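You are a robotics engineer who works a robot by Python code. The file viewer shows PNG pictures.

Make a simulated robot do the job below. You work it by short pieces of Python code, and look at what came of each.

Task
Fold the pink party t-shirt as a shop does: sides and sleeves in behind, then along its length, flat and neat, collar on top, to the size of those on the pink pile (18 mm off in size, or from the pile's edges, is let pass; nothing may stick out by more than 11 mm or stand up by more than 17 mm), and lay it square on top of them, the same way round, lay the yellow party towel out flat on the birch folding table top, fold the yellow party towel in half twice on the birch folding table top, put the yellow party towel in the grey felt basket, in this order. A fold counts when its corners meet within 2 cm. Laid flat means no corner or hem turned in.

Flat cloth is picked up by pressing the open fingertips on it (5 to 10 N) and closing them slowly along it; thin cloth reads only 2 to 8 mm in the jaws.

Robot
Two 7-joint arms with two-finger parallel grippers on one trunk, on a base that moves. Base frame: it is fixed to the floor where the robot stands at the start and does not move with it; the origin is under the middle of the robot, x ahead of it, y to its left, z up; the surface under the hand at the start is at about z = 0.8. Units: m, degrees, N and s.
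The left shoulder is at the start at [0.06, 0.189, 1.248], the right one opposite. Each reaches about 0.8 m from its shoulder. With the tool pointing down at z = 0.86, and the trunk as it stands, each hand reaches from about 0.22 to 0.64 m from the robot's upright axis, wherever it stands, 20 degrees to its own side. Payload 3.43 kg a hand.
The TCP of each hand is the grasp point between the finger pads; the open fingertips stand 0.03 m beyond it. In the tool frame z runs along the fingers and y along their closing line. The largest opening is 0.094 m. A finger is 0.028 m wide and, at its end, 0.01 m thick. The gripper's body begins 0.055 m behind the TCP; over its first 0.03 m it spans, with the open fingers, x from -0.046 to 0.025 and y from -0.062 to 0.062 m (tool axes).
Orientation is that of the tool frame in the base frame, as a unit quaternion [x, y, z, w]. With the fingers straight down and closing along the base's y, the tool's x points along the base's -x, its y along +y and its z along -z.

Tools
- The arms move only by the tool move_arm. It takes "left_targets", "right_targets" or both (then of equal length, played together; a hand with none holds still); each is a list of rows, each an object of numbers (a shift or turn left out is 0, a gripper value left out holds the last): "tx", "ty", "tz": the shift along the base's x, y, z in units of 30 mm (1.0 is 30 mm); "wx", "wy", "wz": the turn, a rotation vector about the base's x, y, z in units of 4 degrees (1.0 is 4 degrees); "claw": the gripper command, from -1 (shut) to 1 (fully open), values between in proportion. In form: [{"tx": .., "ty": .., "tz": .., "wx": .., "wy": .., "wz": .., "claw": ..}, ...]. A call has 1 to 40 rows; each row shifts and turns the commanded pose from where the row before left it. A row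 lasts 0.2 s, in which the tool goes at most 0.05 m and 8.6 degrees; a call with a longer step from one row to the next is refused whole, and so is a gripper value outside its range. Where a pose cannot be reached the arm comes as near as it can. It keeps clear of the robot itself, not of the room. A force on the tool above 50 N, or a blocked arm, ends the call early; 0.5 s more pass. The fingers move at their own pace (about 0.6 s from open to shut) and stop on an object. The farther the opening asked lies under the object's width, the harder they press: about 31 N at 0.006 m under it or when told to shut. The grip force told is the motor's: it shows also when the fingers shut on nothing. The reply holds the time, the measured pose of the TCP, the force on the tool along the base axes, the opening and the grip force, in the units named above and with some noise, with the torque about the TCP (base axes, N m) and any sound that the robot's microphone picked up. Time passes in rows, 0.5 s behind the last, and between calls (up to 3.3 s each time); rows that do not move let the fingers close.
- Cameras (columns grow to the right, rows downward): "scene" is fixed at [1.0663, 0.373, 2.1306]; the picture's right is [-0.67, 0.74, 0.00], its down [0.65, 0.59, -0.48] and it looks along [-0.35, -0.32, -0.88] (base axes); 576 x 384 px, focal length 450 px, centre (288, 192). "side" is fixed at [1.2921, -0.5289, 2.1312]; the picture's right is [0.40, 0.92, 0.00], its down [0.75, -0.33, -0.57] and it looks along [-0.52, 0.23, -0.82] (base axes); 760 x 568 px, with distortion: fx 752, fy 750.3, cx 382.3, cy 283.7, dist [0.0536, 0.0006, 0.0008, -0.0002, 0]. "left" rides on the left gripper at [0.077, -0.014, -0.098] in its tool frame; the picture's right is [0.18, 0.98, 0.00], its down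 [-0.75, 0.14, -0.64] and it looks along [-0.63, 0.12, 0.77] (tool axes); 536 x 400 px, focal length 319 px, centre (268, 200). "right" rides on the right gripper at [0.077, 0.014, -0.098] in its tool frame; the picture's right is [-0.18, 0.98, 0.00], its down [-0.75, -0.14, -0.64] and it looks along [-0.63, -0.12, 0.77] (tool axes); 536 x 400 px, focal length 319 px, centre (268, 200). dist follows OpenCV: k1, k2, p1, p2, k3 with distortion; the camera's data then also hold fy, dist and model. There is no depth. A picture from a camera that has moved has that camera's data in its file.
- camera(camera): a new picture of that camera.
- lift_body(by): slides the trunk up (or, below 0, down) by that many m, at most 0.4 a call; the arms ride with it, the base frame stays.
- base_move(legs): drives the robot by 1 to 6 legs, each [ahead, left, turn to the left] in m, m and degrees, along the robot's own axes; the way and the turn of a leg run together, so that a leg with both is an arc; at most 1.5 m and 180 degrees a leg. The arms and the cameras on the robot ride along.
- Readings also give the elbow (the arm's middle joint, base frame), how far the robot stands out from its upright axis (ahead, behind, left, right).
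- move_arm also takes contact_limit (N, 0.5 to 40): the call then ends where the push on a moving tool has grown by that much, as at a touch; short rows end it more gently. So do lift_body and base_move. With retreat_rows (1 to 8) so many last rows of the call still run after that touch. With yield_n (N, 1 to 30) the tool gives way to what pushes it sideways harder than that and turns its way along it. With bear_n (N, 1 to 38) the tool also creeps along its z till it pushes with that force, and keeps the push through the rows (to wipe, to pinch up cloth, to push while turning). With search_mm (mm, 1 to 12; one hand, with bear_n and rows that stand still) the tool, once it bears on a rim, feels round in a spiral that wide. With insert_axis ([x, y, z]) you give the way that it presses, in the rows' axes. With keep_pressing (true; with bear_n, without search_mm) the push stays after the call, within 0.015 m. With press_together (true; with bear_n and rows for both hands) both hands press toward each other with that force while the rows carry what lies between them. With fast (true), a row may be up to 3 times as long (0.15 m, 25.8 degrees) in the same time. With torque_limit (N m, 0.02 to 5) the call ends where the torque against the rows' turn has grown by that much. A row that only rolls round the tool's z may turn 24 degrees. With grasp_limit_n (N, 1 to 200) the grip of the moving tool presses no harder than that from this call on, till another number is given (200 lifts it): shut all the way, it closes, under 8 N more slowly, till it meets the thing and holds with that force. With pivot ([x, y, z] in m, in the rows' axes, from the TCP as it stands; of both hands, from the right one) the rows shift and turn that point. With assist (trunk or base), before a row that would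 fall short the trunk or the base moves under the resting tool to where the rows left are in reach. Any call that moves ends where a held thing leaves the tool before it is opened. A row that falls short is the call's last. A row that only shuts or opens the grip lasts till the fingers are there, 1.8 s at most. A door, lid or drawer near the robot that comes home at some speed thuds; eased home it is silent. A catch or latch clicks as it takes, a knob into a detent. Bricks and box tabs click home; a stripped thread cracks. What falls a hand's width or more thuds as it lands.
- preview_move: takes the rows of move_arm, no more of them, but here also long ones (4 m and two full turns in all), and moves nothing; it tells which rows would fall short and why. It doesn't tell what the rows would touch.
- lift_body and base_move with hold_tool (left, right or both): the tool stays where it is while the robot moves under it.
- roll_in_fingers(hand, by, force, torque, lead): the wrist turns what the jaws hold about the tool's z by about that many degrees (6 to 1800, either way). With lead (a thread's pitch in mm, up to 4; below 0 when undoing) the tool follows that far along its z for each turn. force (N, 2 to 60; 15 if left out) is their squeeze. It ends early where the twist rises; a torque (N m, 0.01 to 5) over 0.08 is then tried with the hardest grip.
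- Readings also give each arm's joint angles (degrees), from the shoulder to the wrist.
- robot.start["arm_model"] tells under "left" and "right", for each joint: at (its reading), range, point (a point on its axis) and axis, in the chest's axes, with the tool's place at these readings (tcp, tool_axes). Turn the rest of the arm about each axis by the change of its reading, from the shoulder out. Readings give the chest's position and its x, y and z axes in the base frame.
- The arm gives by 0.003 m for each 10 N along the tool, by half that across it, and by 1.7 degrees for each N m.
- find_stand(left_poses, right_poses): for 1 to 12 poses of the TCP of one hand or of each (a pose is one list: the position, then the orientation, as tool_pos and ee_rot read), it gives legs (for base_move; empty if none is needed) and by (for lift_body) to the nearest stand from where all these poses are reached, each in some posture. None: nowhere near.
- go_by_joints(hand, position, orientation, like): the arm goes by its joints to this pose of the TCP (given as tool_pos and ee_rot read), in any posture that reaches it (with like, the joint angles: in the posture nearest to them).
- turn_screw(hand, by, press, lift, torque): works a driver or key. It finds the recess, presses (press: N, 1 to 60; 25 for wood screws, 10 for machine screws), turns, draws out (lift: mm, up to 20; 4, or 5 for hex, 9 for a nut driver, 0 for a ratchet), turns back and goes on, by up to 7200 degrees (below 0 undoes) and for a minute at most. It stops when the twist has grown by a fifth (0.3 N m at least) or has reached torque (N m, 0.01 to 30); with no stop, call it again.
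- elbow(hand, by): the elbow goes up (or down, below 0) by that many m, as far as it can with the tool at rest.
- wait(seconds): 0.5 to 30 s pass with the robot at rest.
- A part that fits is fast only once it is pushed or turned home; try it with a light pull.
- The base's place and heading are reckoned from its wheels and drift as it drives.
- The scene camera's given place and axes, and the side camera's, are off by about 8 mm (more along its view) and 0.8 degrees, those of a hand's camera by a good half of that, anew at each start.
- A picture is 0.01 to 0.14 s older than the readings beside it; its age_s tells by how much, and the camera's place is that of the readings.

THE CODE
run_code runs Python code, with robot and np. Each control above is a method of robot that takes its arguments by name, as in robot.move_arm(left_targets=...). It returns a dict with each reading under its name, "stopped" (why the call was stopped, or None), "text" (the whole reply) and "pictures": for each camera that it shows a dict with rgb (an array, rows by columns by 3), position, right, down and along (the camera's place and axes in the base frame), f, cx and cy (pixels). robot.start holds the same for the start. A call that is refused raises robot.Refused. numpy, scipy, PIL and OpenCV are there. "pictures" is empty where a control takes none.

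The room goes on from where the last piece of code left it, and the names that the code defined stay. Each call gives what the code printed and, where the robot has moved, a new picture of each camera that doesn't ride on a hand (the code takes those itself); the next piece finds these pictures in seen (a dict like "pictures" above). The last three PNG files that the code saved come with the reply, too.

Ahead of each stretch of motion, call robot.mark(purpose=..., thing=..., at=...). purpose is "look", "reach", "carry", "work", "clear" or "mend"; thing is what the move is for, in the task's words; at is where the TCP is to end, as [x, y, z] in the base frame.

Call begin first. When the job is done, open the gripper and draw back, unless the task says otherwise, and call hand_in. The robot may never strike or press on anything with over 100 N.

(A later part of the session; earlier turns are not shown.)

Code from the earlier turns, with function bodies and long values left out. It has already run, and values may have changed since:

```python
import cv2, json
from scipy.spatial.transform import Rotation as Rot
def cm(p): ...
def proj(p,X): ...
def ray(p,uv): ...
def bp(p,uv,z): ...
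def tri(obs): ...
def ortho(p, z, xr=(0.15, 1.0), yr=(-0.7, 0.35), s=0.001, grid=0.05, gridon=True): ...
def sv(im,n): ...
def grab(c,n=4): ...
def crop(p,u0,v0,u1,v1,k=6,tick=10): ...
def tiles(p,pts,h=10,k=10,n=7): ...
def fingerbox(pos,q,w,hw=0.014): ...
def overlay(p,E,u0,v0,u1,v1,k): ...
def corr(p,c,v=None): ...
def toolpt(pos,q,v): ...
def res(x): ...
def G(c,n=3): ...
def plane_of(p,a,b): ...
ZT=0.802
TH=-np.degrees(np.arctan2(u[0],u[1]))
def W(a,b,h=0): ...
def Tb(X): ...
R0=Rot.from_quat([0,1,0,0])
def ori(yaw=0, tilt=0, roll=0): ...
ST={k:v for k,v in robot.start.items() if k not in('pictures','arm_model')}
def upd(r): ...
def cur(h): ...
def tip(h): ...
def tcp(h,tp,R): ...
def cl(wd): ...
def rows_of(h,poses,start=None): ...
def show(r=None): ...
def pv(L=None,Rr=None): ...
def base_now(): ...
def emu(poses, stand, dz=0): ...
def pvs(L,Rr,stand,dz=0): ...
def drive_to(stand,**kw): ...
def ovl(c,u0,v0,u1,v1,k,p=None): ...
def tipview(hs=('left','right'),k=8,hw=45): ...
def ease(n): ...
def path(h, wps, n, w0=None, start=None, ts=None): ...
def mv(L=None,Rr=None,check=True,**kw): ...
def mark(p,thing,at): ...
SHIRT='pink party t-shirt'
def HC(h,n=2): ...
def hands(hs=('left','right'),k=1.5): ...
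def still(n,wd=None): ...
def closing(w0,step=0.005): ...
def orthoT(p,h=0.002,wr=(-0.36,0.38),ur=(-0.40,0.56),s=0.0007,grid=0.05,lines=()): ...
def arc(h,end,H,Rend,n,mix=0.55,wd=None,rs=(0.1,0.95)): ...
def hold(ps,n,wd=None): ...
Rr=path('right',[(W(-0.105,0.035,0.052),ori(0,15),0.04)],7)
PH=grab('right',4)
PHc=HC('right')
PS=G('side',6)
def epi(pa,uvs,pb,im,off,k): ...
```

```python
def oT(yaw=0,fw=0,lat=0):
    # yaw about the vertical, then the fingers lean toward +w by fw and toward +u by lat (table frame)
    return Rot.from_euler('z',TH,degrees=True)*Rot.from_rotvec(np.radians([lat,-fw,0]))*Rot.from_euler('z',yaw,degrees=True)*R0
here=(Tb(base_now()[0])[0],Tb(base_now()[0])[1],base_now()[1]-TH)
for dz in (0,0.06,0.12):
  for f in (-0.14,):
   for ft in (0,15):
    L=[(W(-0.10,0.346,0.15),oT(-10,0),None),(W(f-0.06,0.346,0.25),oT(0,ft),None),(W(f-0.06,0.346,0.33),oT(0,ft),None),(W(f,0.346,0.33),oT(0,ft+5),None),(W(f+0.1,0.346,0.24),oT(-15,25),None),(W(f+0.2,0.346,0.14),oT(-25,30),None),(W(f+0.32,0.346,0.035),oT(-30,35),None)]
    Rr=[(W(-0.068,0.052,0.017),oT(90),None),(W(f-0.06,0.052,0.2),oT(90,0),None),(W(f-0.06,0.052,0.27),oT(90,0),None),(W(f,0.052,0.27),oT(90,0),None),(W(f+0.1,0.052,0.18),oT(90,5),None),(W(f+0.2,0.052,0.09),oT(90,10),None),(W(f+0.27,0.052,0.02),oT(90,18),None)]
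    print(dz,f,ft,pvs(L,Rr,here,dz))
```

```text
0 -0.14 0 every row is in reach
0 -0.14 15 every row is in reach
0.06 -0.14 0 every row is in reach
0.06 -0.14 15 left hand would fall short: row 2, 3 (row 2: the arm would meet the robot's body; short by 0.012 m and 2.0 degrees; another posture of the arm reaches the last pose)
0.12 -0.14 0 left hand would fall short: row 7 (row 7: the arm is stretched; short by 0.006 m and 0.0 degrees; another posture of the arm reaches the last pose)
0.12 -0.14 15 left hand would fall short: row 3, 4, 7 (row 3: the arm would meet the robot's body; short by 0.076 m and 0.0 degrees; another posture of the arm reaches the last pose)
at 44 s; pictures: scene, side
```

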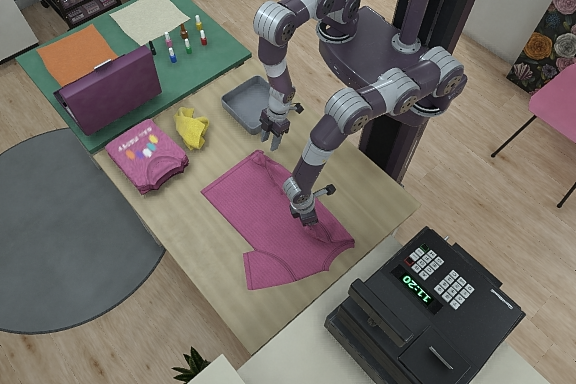

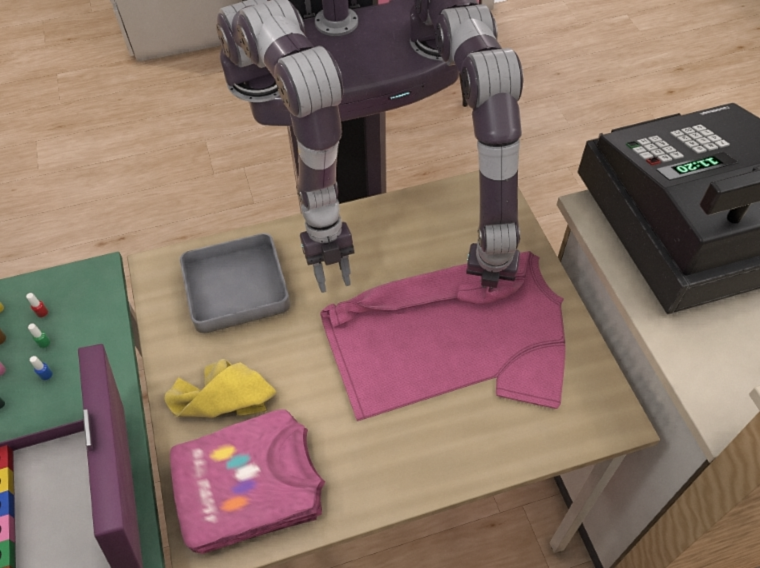

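```python
mark('mend',SHIRT,W(-0.069,0.052,0.017))
Rr=path('right',[(W(-0.072,0.052,0.05),oT(85),0.05),(W(-0.069,0.052,0.017),oT(90),0.05)],19,ts=[0.75,1.0])
r=mv(None,Rr)
sv(crop(grab('right',3),100,0,440,300,3,20),'a.png')
sv(np.hstack([crop(G('side',3),305,260,405,340,8,10),cv2.resize(crop(G('scene',3),232,130,298,183,12,10),(800,640))]),'b.png')
```

```text
NOT MOVED: right hand would fall short: row 12 (row 12: the arm can't take that pose from this posture; short by 0.003 m and 7.0 degrees; another posture of the arm reaches the last pose; with assist the robot looks for a place from which the rows are in reach)
Traceback (most recent call last):
  File "code24", line 4, in <module>
    r=mv(None,Rr)
  File "code12", line 28, in mv
    print('NOT MOVED:',t); raise RuntimeError('preview')
                           ^^^^^^^^^^^^^^^^^^^^^^^^^^^^^
RuntimeError: preview
at 44 s; pictures: scene, side
```

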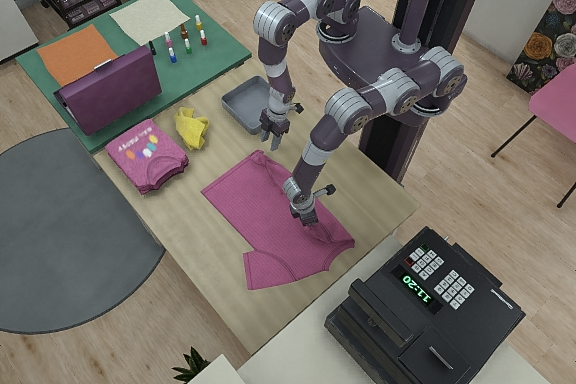

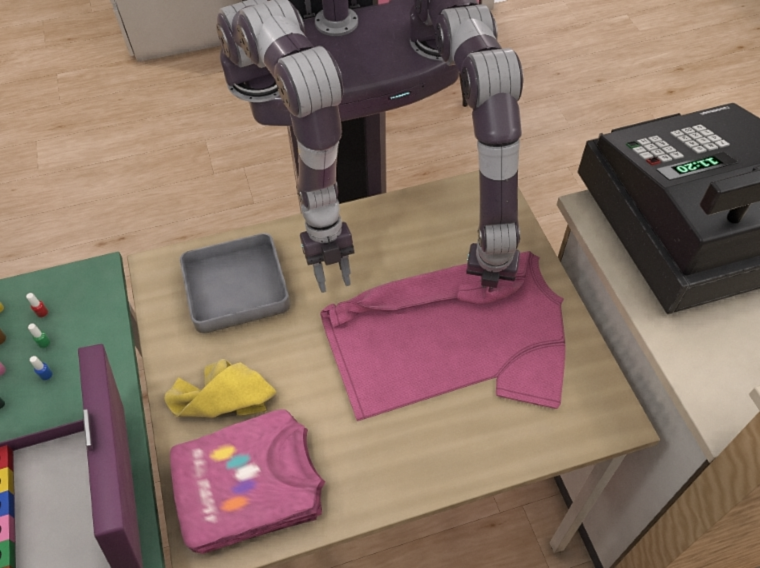

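```python
def ok(L,Rr): 
    t=pv(L,Rr)['text']; return 'every row is in reach' in t,t
for fw,fw2 in [(8,8),(10,5),(12,12),(-5,-5),(0,0)]:
    Rr=path('right',[(W(-0.072,0.052,0.05),oT(85,fw),0.05),(W(-0.069,0.052,0.017),oT(90,fw2),0.05)],19,ts=[0.75,1.0])
    o,t=ok(None,Rr); print(fw,fw2,t[:100])
    if o: break
if o:
    r=mv(None,Rr)
    sv(crop(grab('right',3),100,0,440,300,3,20),'a.png')
    sv(np.hstack([crop(G('side',3),305,260,405,340,8,10),cv2.resize(crop(G('scene',3),232,130,298,183,12,10),(800,640))]),'b.png')
```

```text
8 8 every row is in reach
left tip [-0.0241  0.3462  0.0417] F [0.0, 0.1, 0.3] w 0.0041 gf 5.4 J [-6.0, 82.0, -16.4, 89.8, -8.7, 37.8, -14.7]
right tip [-0.069   0.0514  0.0163] F [0.8, 0.6, -0.3] w 0.0493 gf 0.1 J [-10.7, 65.5, 8.7, 107.8, 8.7, -10.2, -87.9]
t 48.1 base [0.0743, -0.0971, -6.4] chest [0.0762, -0.0966, 1.2481]
at 48 s; pictures: scene, side, a.png, b.png
```

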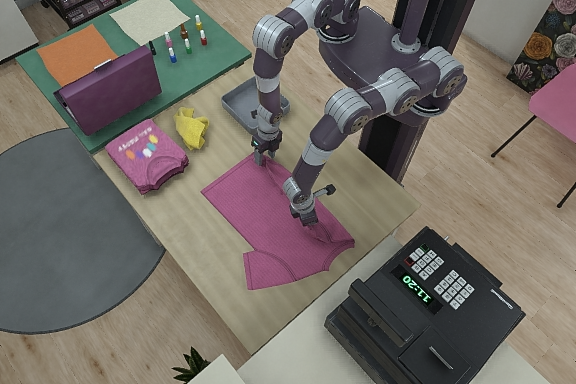

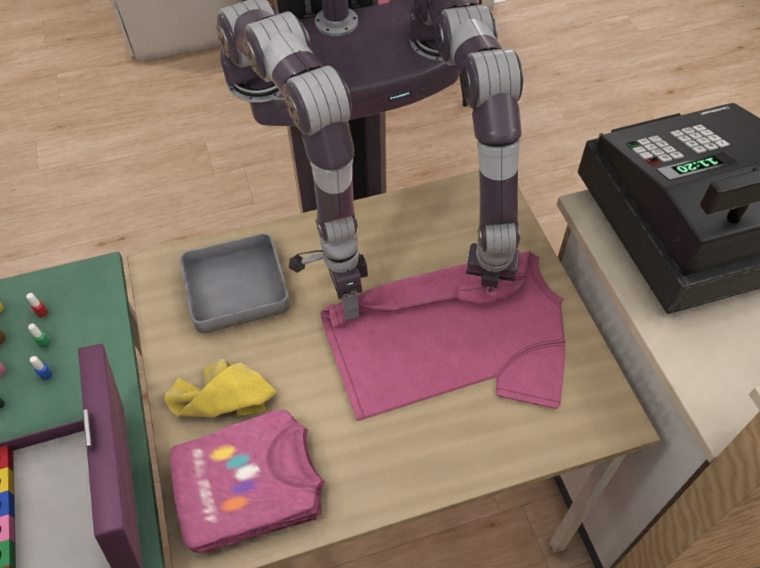

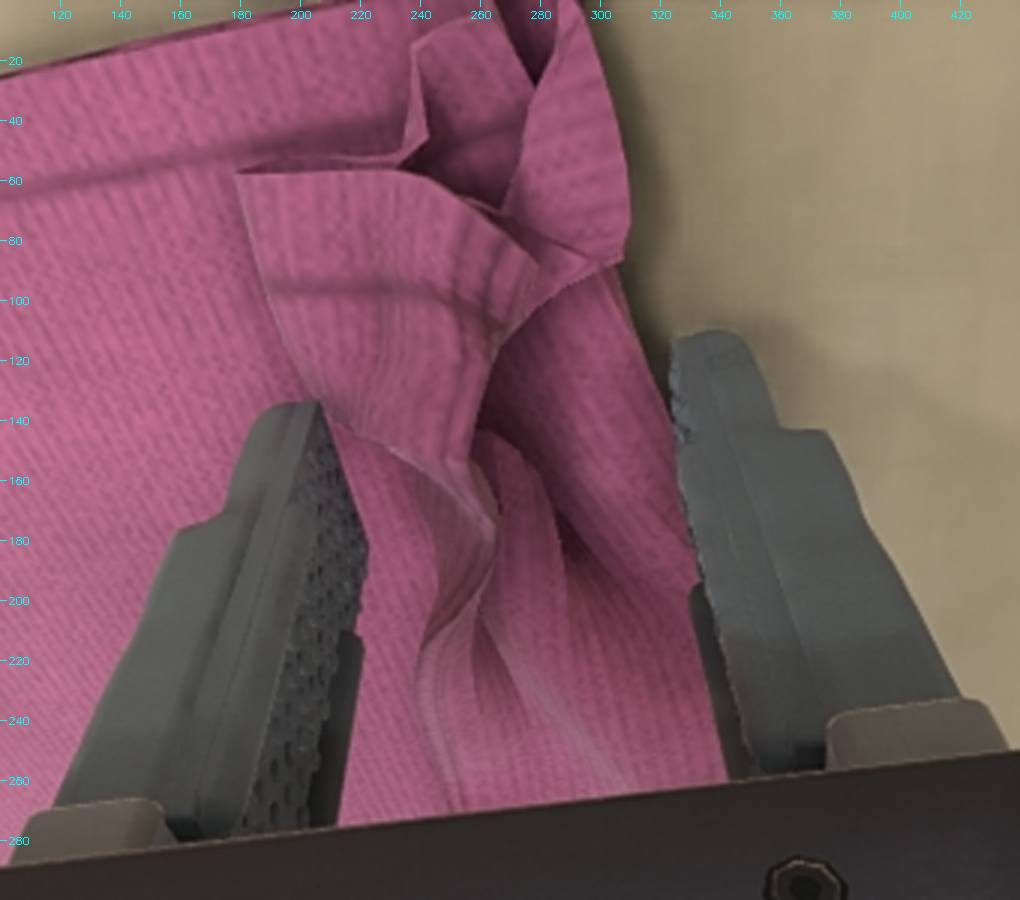

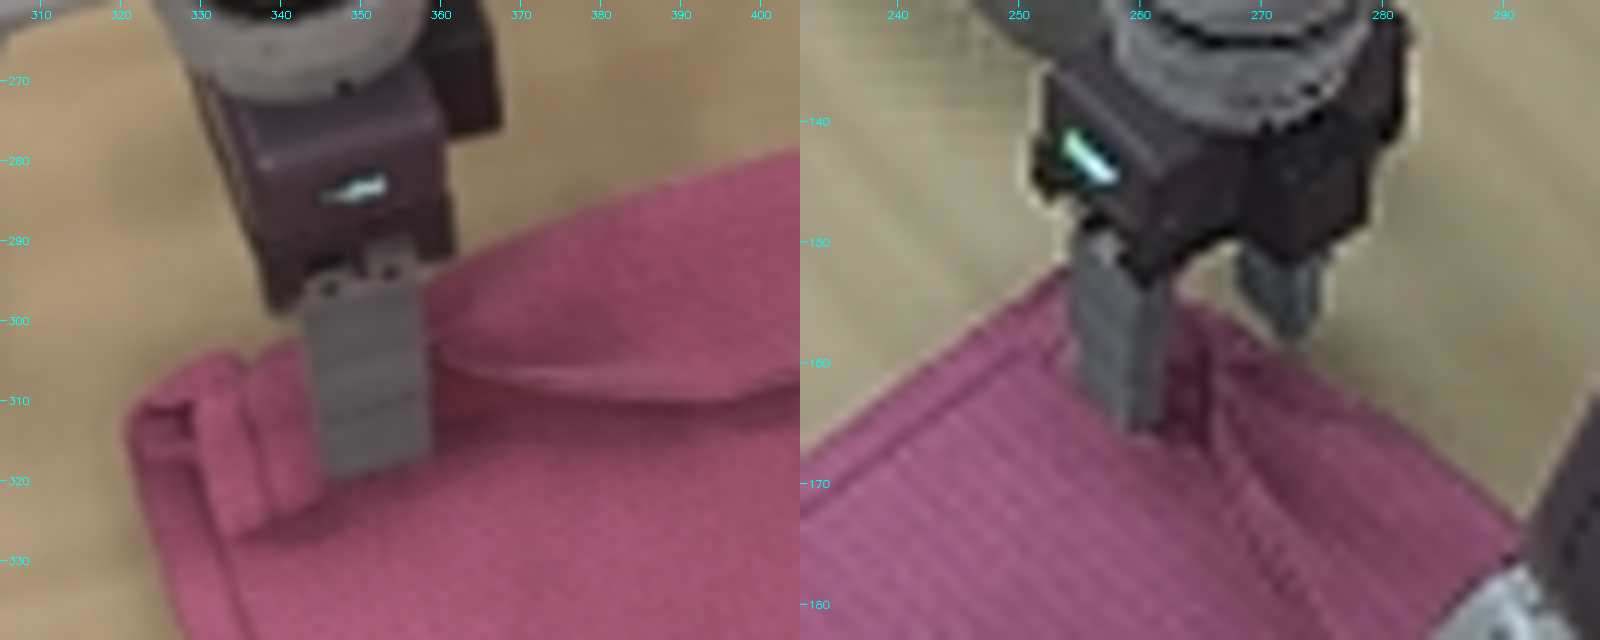

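```python
r=upd(robot.move_arm(right_targets=[dict(claw=cl(0.025)),dict(claw=-1.0),dict(tx=0.0)])); show(r)
if ST['right_grip_width']>0.001:
    mark('work',SHIRT,W(-0.15,0.342,0.20))
    L=path('left',[(W(-0.10,0.344,0.115),oT(-12,-5),0.0),(W(-0.15,0.342,0.20),oT(0,0),0.0)],14)
    Rr=path('right',[(W(-0.105,0.048,0.06),oT(90,8),0.0),(W(-0.15,0.044,0.14),oT(90,8),0.0)],14)
    r=mv(L,Rr)
sv(hands(),'a.png');sv(crop(G('side'),280,160,620,440,4,0),'b.png'); sv(crop(G('scene'),180,90,400,310,5,0),'c.png')
```

```text
left tip [-0.0241  0.3463  0.0417] F [-0.1, 0.1, 0.2] w 0.0041 gf 5.6 J [-6.0, 82.0, -16.4, 89.8, -8.7, 37.8, -14.7]
right tip [-0.0687  0.0515  0.0167] F [0.6, 0.4, 0.2] w 0.0031 gf 31.5 J [-10.7, 65.5, 8.6, 107.7, 9.0, -9.9, -88.1]
t 49.2 base [0.0743, -0.0971, -6.4] chest [0.0761, -0.0965, 1.2481]
left tip [-0.1499  0.3416  0.1997] F [0.1, -0.1, -0.2] w 0.0041 gf 6.0 J [-5.1, 37.6, -9.6, 142.0, 1.2, 9.8, 3.7]
right tip [-0.1503  0.0445  0.1398] F [0.6, 0.6, -0.2] w 0.0029 gf 30.9 J [-12.5, 38.2, 12.0, 135.1, 7.9, -13.4, -85.1]
t 52.5 base [0.0743, -0.0971, -6.4] chest [0.0751, -0.096, 1.248]
at 53 s; pictures: scene, side, a.png, b.png, c.png
```

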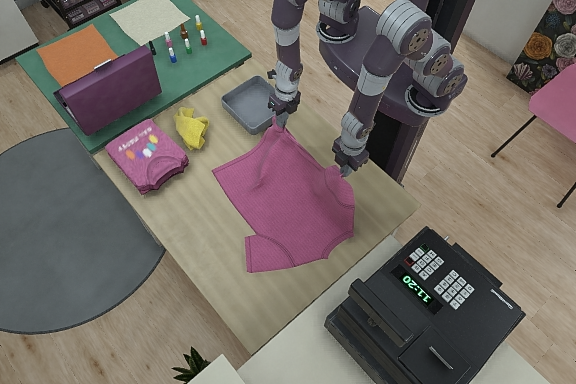

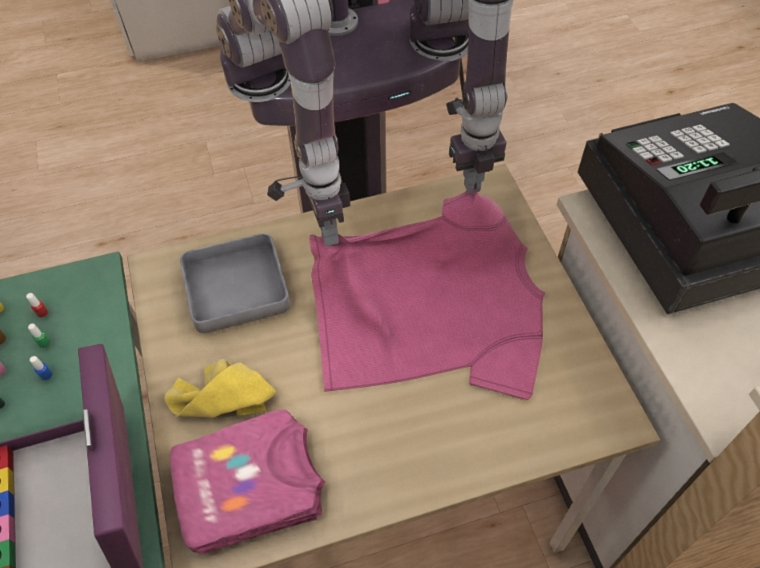

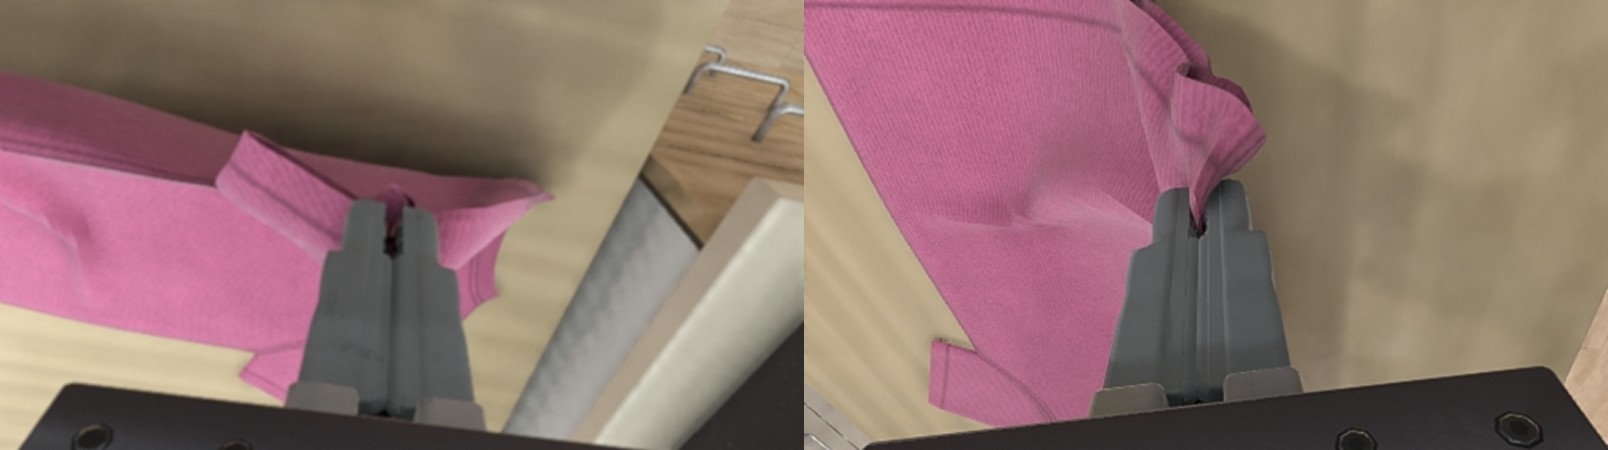

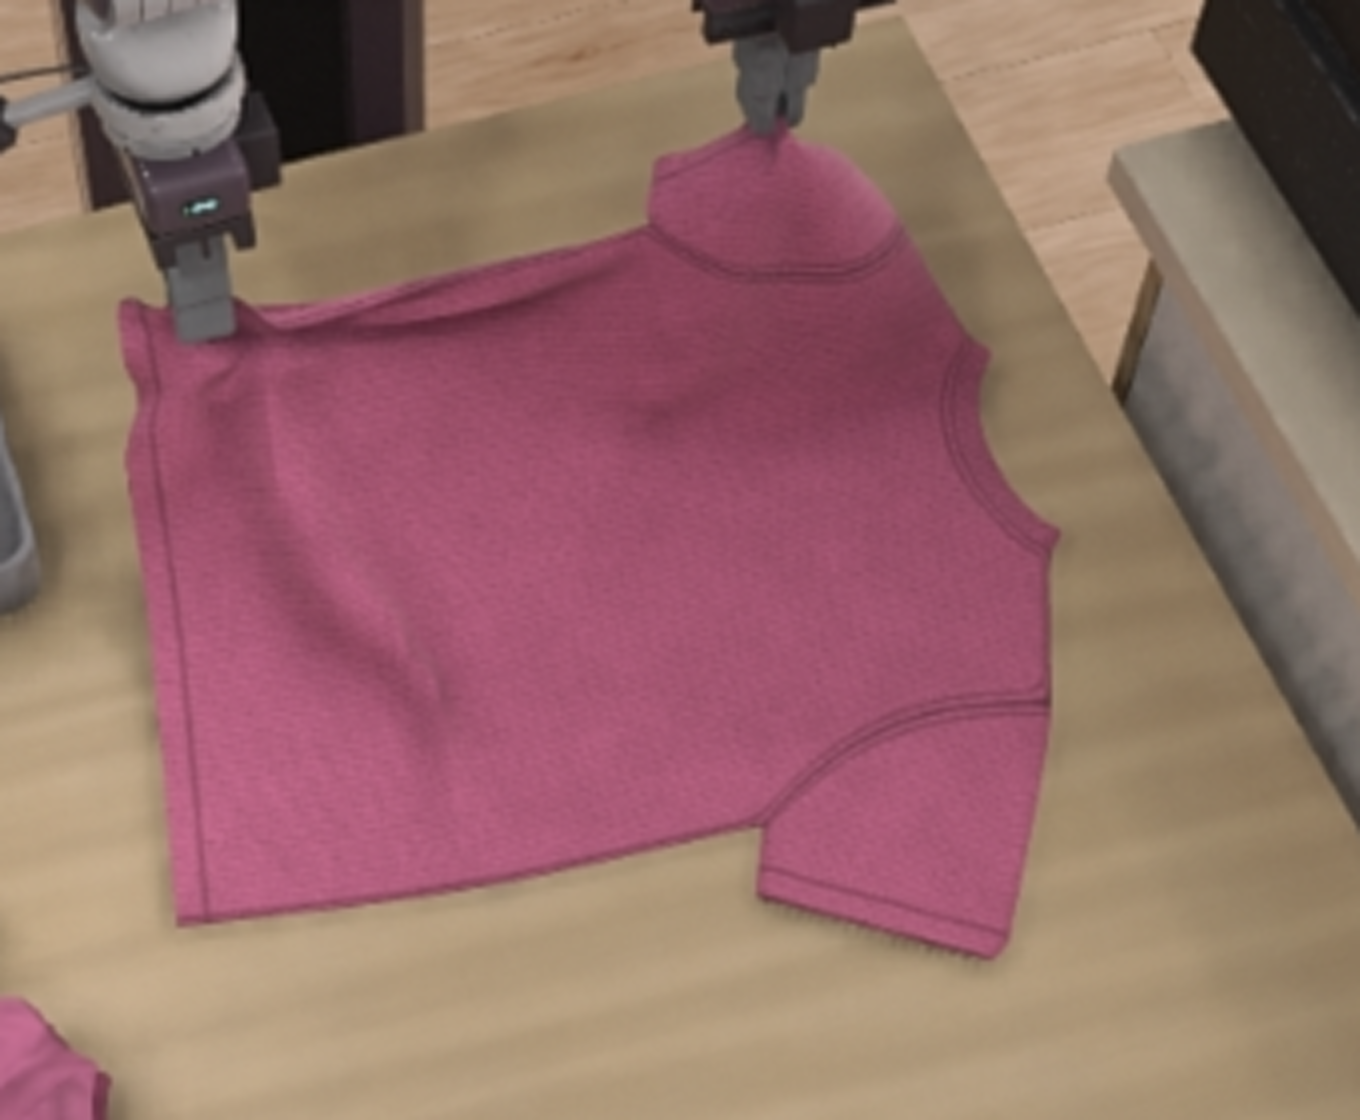

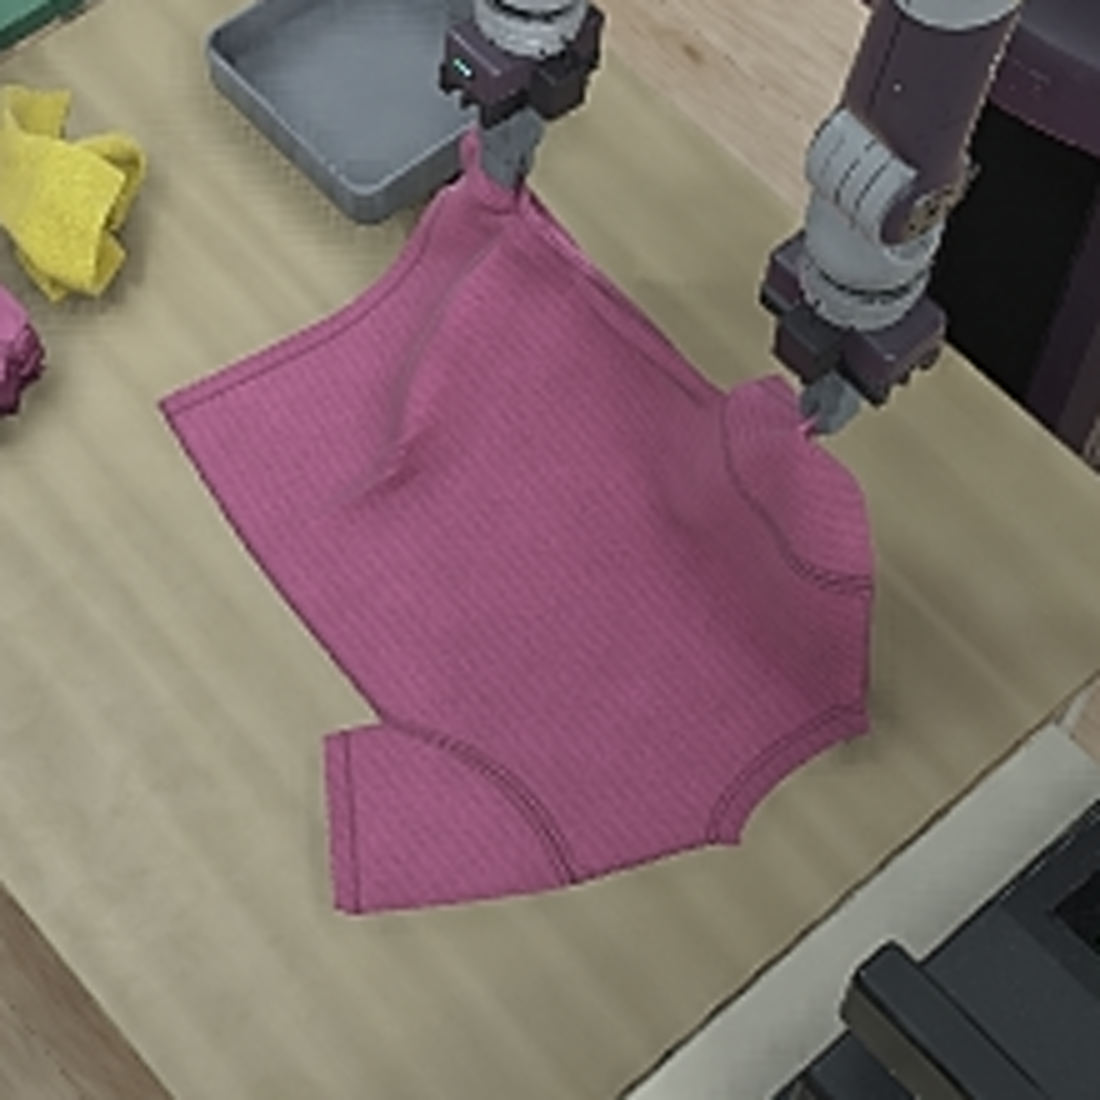

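```python
kwS=dict(wr=(-0.32,0.30),ur=(-0.12,0.55),s=0.0006)
sv(orthoT(G('side'),**kwS),'a.png')
```

```text
at 53 s; pictures: a.png
```

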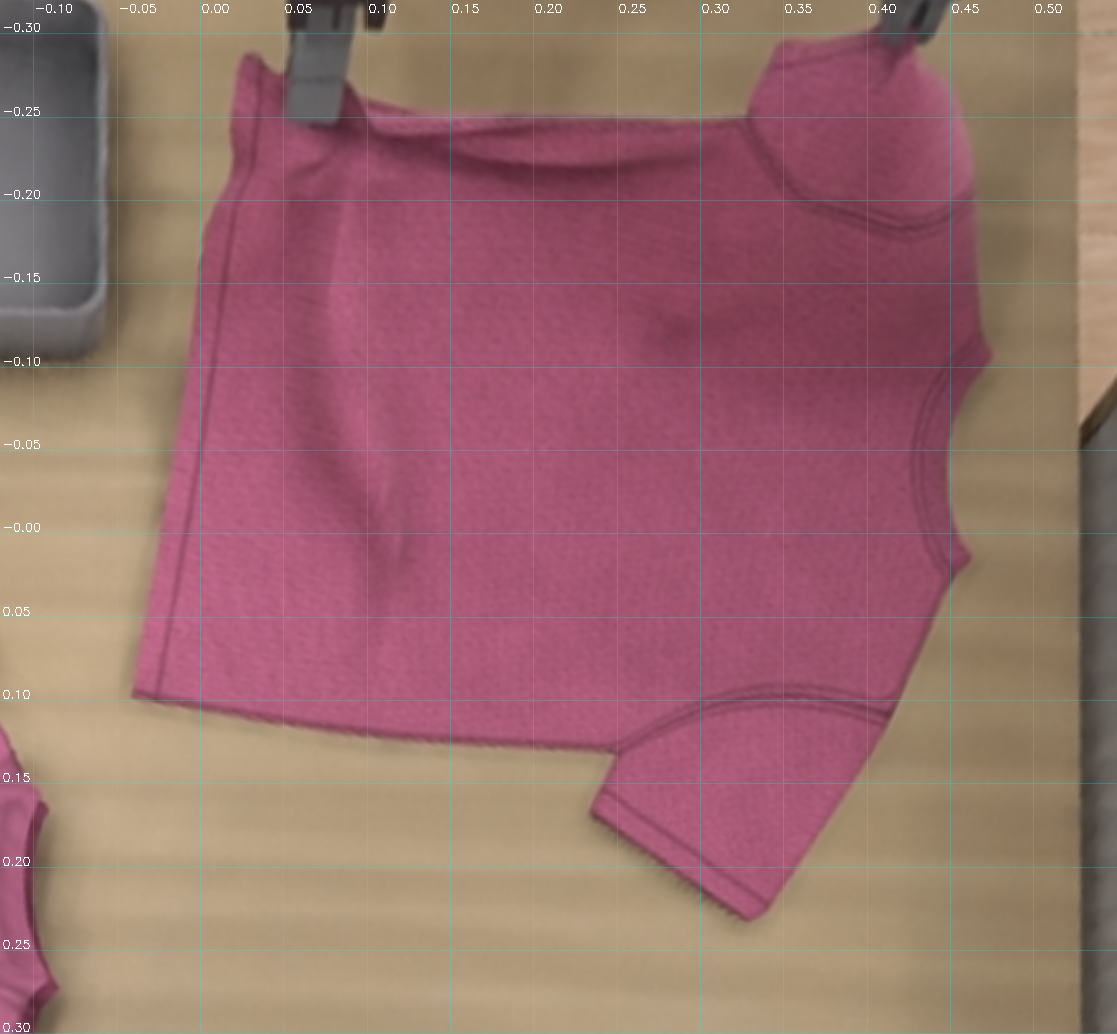

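```python
mark('work',SHIRT,W(-0.195,0.358,0.32))
L=path('left',[(W(-0.17,0.352,0.26),oT(5,0),None),(W(-0.195,0.358,0.32),oT(5,0),None)],10)
Rr=path('right',[(W(-0.17,0.047,0.165),oT(90,6),None),(W(-0.195,0.05,0.225),oT(90,5),None)],10)
r=mv(L,Rr)
sv(orthoT(G('side'),wr=(-0.42,0.20),ur=(-0.12,0.55),s=0.0006),'a.png'); sv(crop(G('scene'),200,70,420,290,5,0),'c.png')
```

```text
NOT MOVED: right hand would fall short: row 9 (row 9: joint 4 at its end (1 is at the shoulder); short by 0.007 m and 0.0 degrees; another posture of the arm reaches the last pose; with assist the robot looks for a place from which the rows are in reach)
Traceback (most recent call last):
  File "code28", line 5, in <module>
    r=mv(L,Rr)
  File "code12", line 28, in mv
    print('NOT MOVED:',t); raise RuntimeError('preview')
                           ^^^^^^^^^^^^^^^^^^^^^^^^^^^^^
RuntimeError: preview
at 53 s; pictures: scene, side
```

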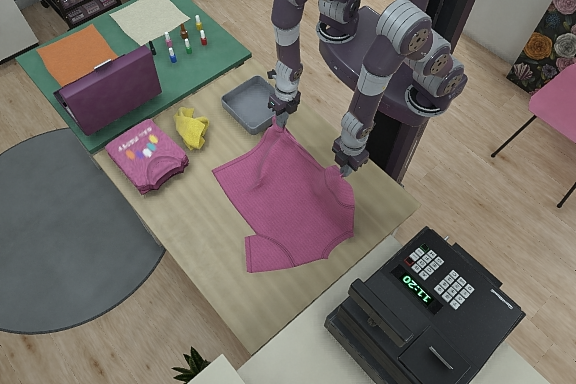

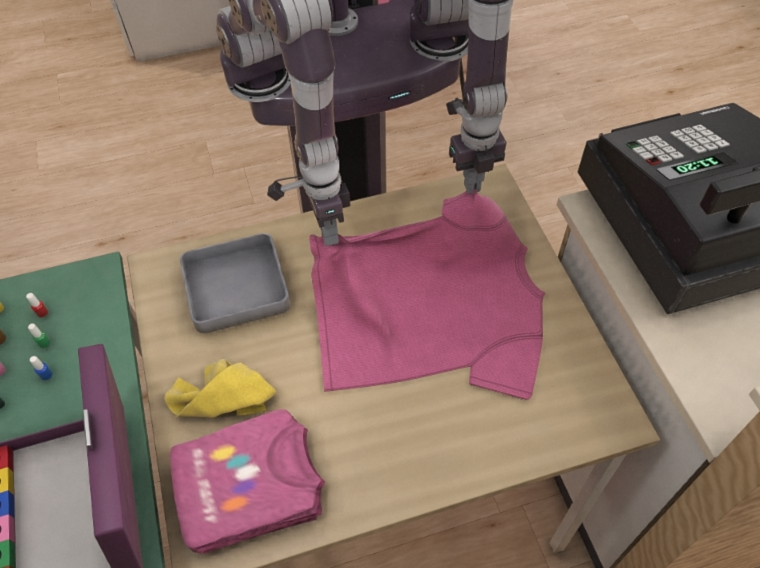

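```python
L=path('left',[(W(-0.17,0.352,0.26),oT(5,0),None),(W(-0.195,0.358,0.32),oT(5,0),None)],10)
Rr=path('right',[(W(-0.17,0.047,0.165),oT(90,2),None),(W(-0.195,0.05,0.225),oT(90,-2),None)],10)
r=mv(L,Rr)
sv(orthoT(G('side'),wr=(-0.42,0.20),ur=(-0.12,0.55),s=0.0006),'a.png'); sv(crop(G('scene'),200,70,420,290,5,0),'c.png')
```

```text
left tip [-0.1956  0.3576  0.3204] F [0.0, -0.7, -0.5] w 0.0041 gf 5.0 J [-2.8, 0.2, 6.5, 138.1, -0.8, 35.0, 8.1]
right tip [-0.1953  0.0503  0.2257] F [0.9, 1.2, -0.5] w 0.0029 gf 31.2 J [-13.8, 27.9, -6.5, 147.7, 2.5, 12.6, -78.7]
t 55.1 base [0.0743, -0.0971, -6.4] chest [0.0741, -0.096, 1.2465]
at 56 s; pictures: scene, side, a.png, c.png
```

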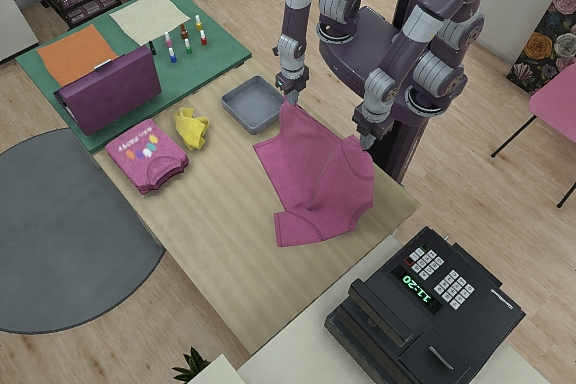

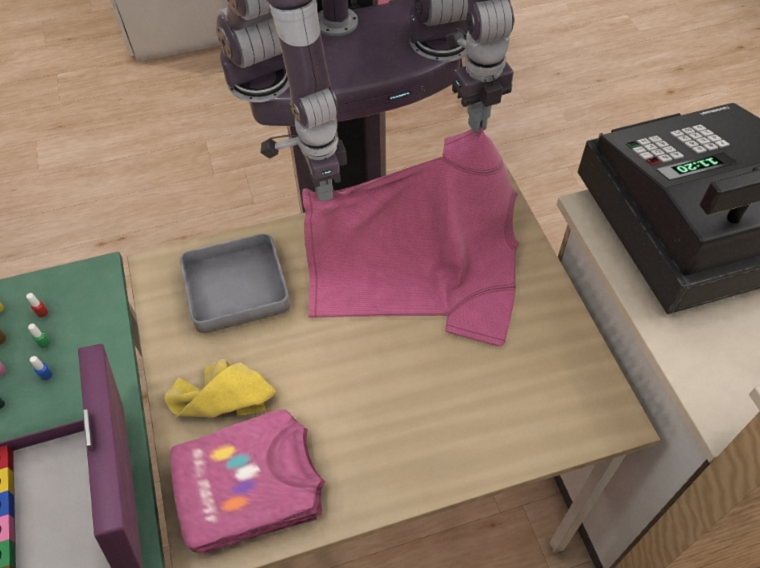

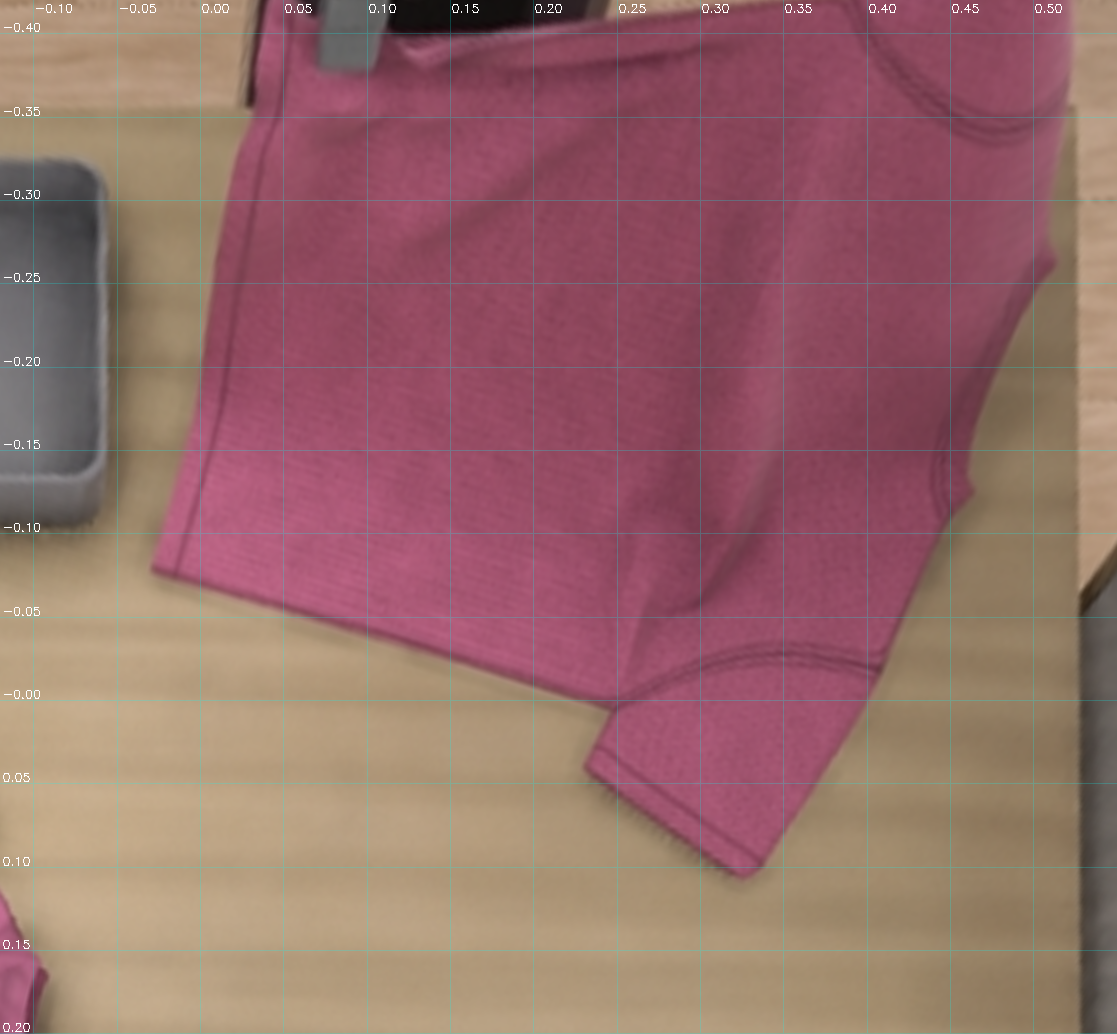

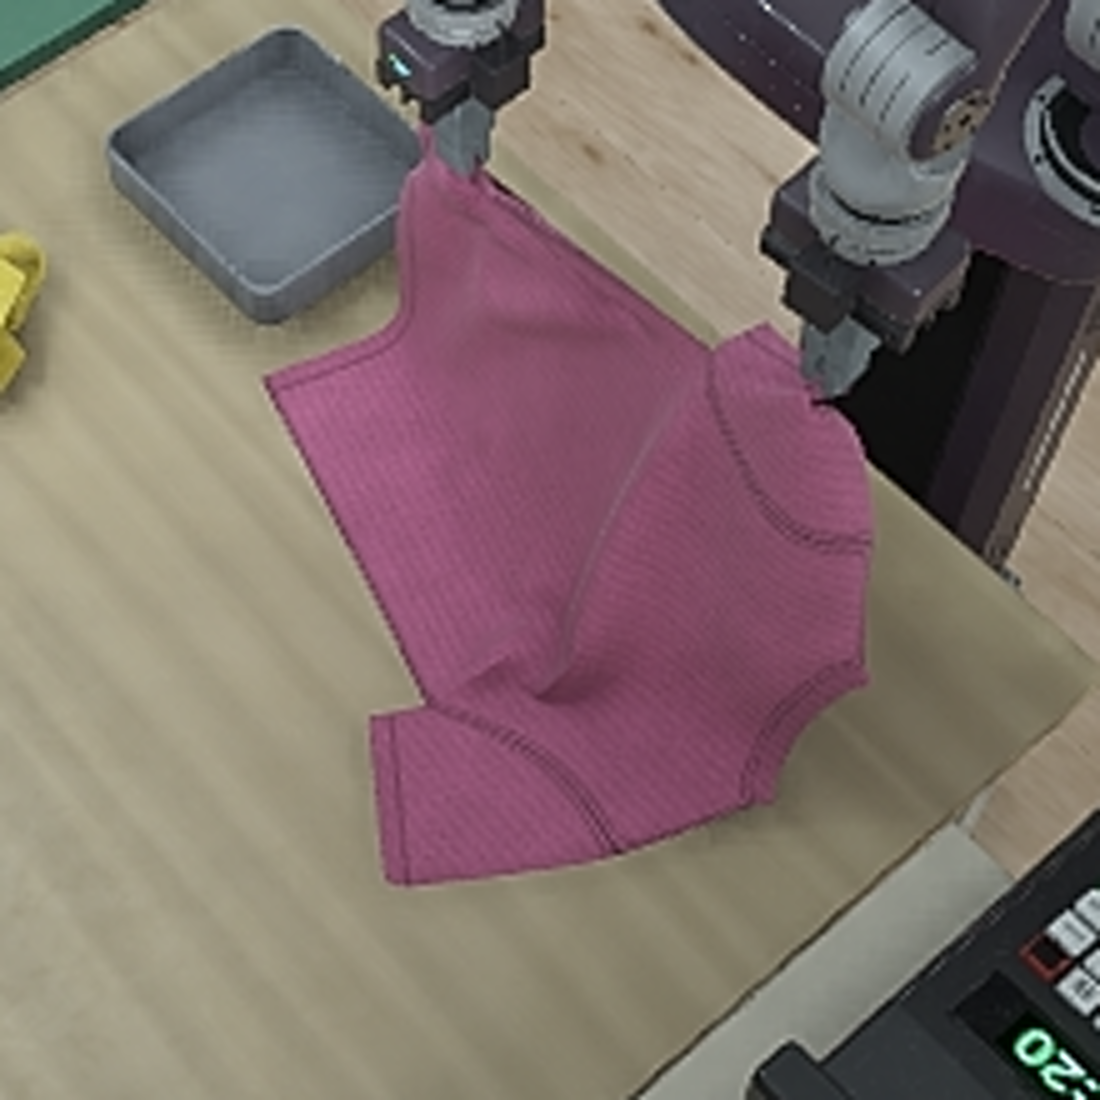

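```python
PS=G('side',4); PC=G('scene',4)
sv(crop(PS,290,110,540,360,5,10),'a.png'); sv(crop(PC,240,85,390,255,7,10),'b.png')
```

```text
at 56 s; pictures: a.png, b.png
```

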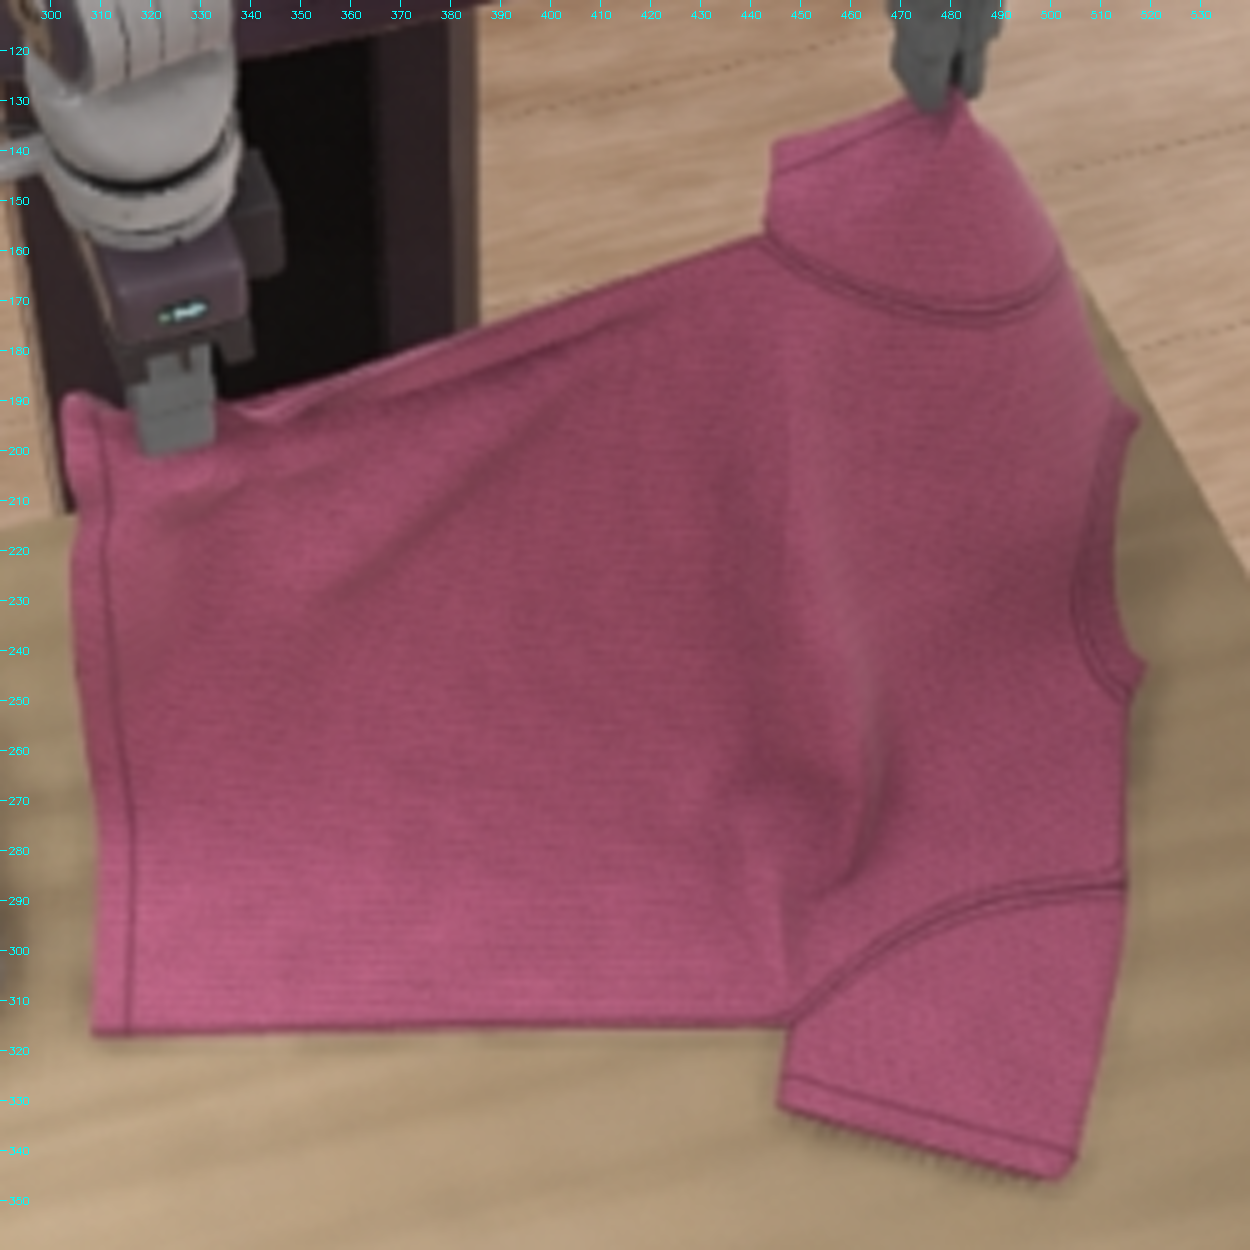

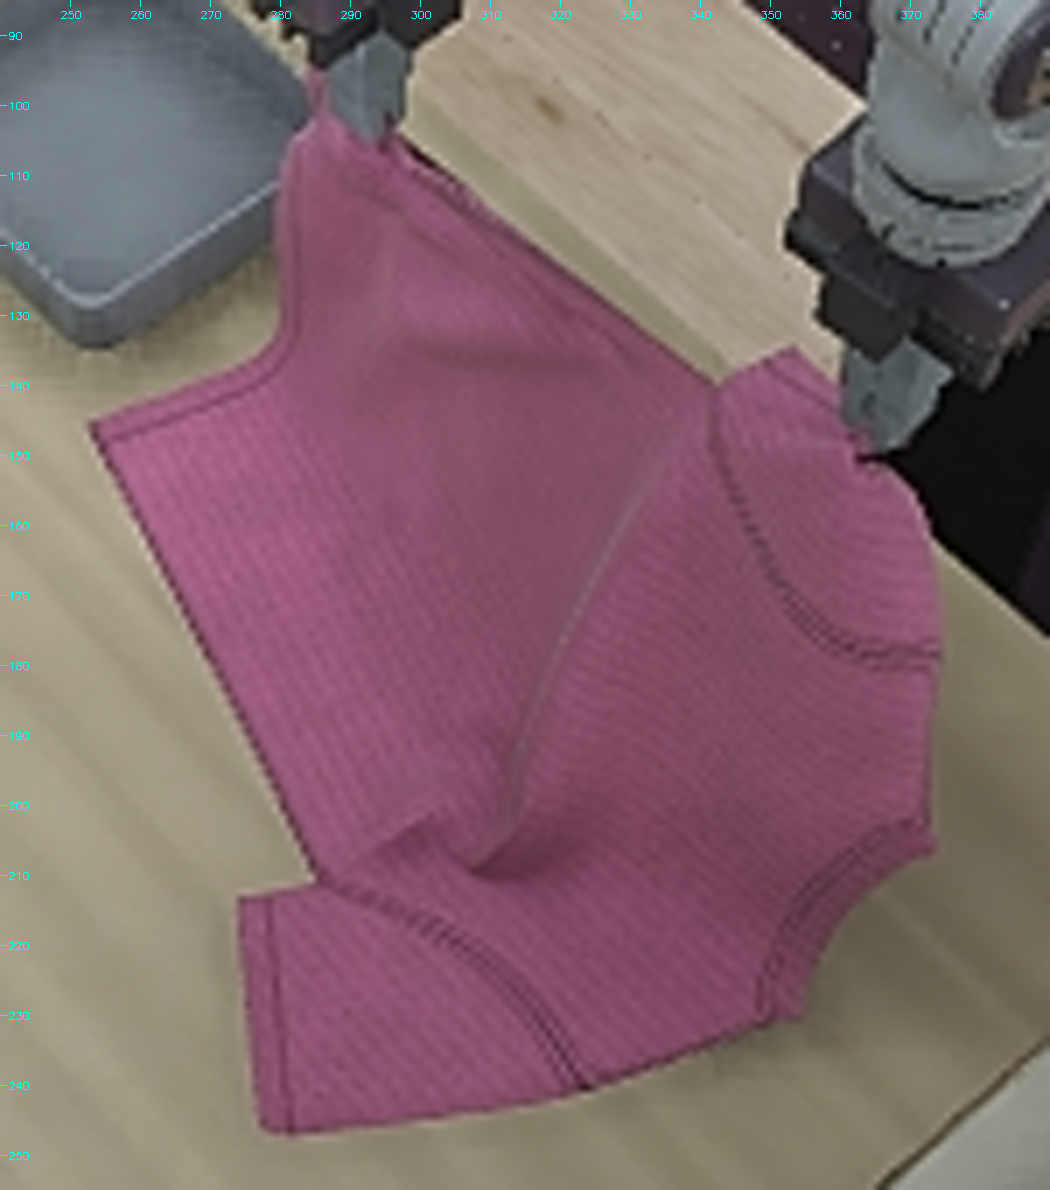

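```python
def T3(a,b,pa=None,pb=None):
    X,e=tri([(PS if pa is None else pa,a),(PC if pb is None else pb,b)]); return np.round(Tb(X),3),e[0]
def s2(x,y,o=(290,110),k=5): return (o[0]+x/k,o[1]+y/k)
def c2(x,y,o=(240,85),k=7): return (o[0]+x/k,o[1]+y/k)
for n,a,b in [('hemN',(65,395),(312,68)),('hemF',(92,1038),(88,425)),('pitN',(763,235),(718,385)),('slN_lo',(772,143),(795,345)),('shN',(1060,258),(942,657)),('colN',(1141,420),(938,852)),('colF',(1148,665),(805,1018)),('shF',(1126,880),(585,1088)),('pitF',(790,1026),(318,882)),('slF_lo',(775,1106),(238,898))]:
    print(n,T3(s2(*a),c2(*b)))
```

```text
hemN (array([-0.194,  0.018,  0.245]), 0.0118)
hemF (array([-0.077, -0.03 ,  0.001]), 0.0003)
pitN (array([-0.178,  0.286,  0.277]), 0.0002)
slN_lo (array([-0.207,  0.3  ,  0.294]), 0.0004)
shN (array([-0.187,  0.419,  0.215]), 0.0016)
colN (array([-0.165,  0.459,  0.125]), 0.0009)
colF (array([-0.109,  0.454,  0.026]), 0.0003)
shF (array([-0.017,  0.408,  0.007]), 0.0011)
pitF (array([0.007, 0.248, 0.004]), 0.0002)
slF_lo (array([0.04 , 0.229, 0.003]), 0.0001)
at 56 s; pictures: none, as the robot has not moved
```

```python
mark('work',SHIRT,W(-0.195,0.338,0.385))
L=path('left',[(W(-0.197,0.338,0.385),oT(15,0),None)],8)
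Rr=path('right',[(W(-0.135,0.054,0.288),oT(90,2),None)],8)
r=mv(L,Rr)
PS=G('side',3); PC=G('scene',3)
sv(orthoT(PS,wr=(-0.42,0.20),ur=(-0.12,0.55),s=0.0006),'a.png'); sv(crop(PC,240,75,400,245,7,10),'b.png')
```

```text
left tip [-0.1969  0.3387  0.385 ] F [0.5, 0.0, -0.6] w 0.0041 gf 5.5 J [-7.0, -5.0, -0.1, 133.7, -0.1, 51.7, 22.3]
right tip [-0.135   0.0536  0.2883] F [0.6, 0.5, -0.3] w 0.0029 gf 31.3 J [-12.5, 23.3, -12.8, 138.6, -1.0, 29.1, -76.6]
t 57.9 base [0.0743, -0.0971, -6.4] chest [0.0742, -0.0958, 1.2445]
at 58 s; pictures: scene, side, a.png, b.png
```

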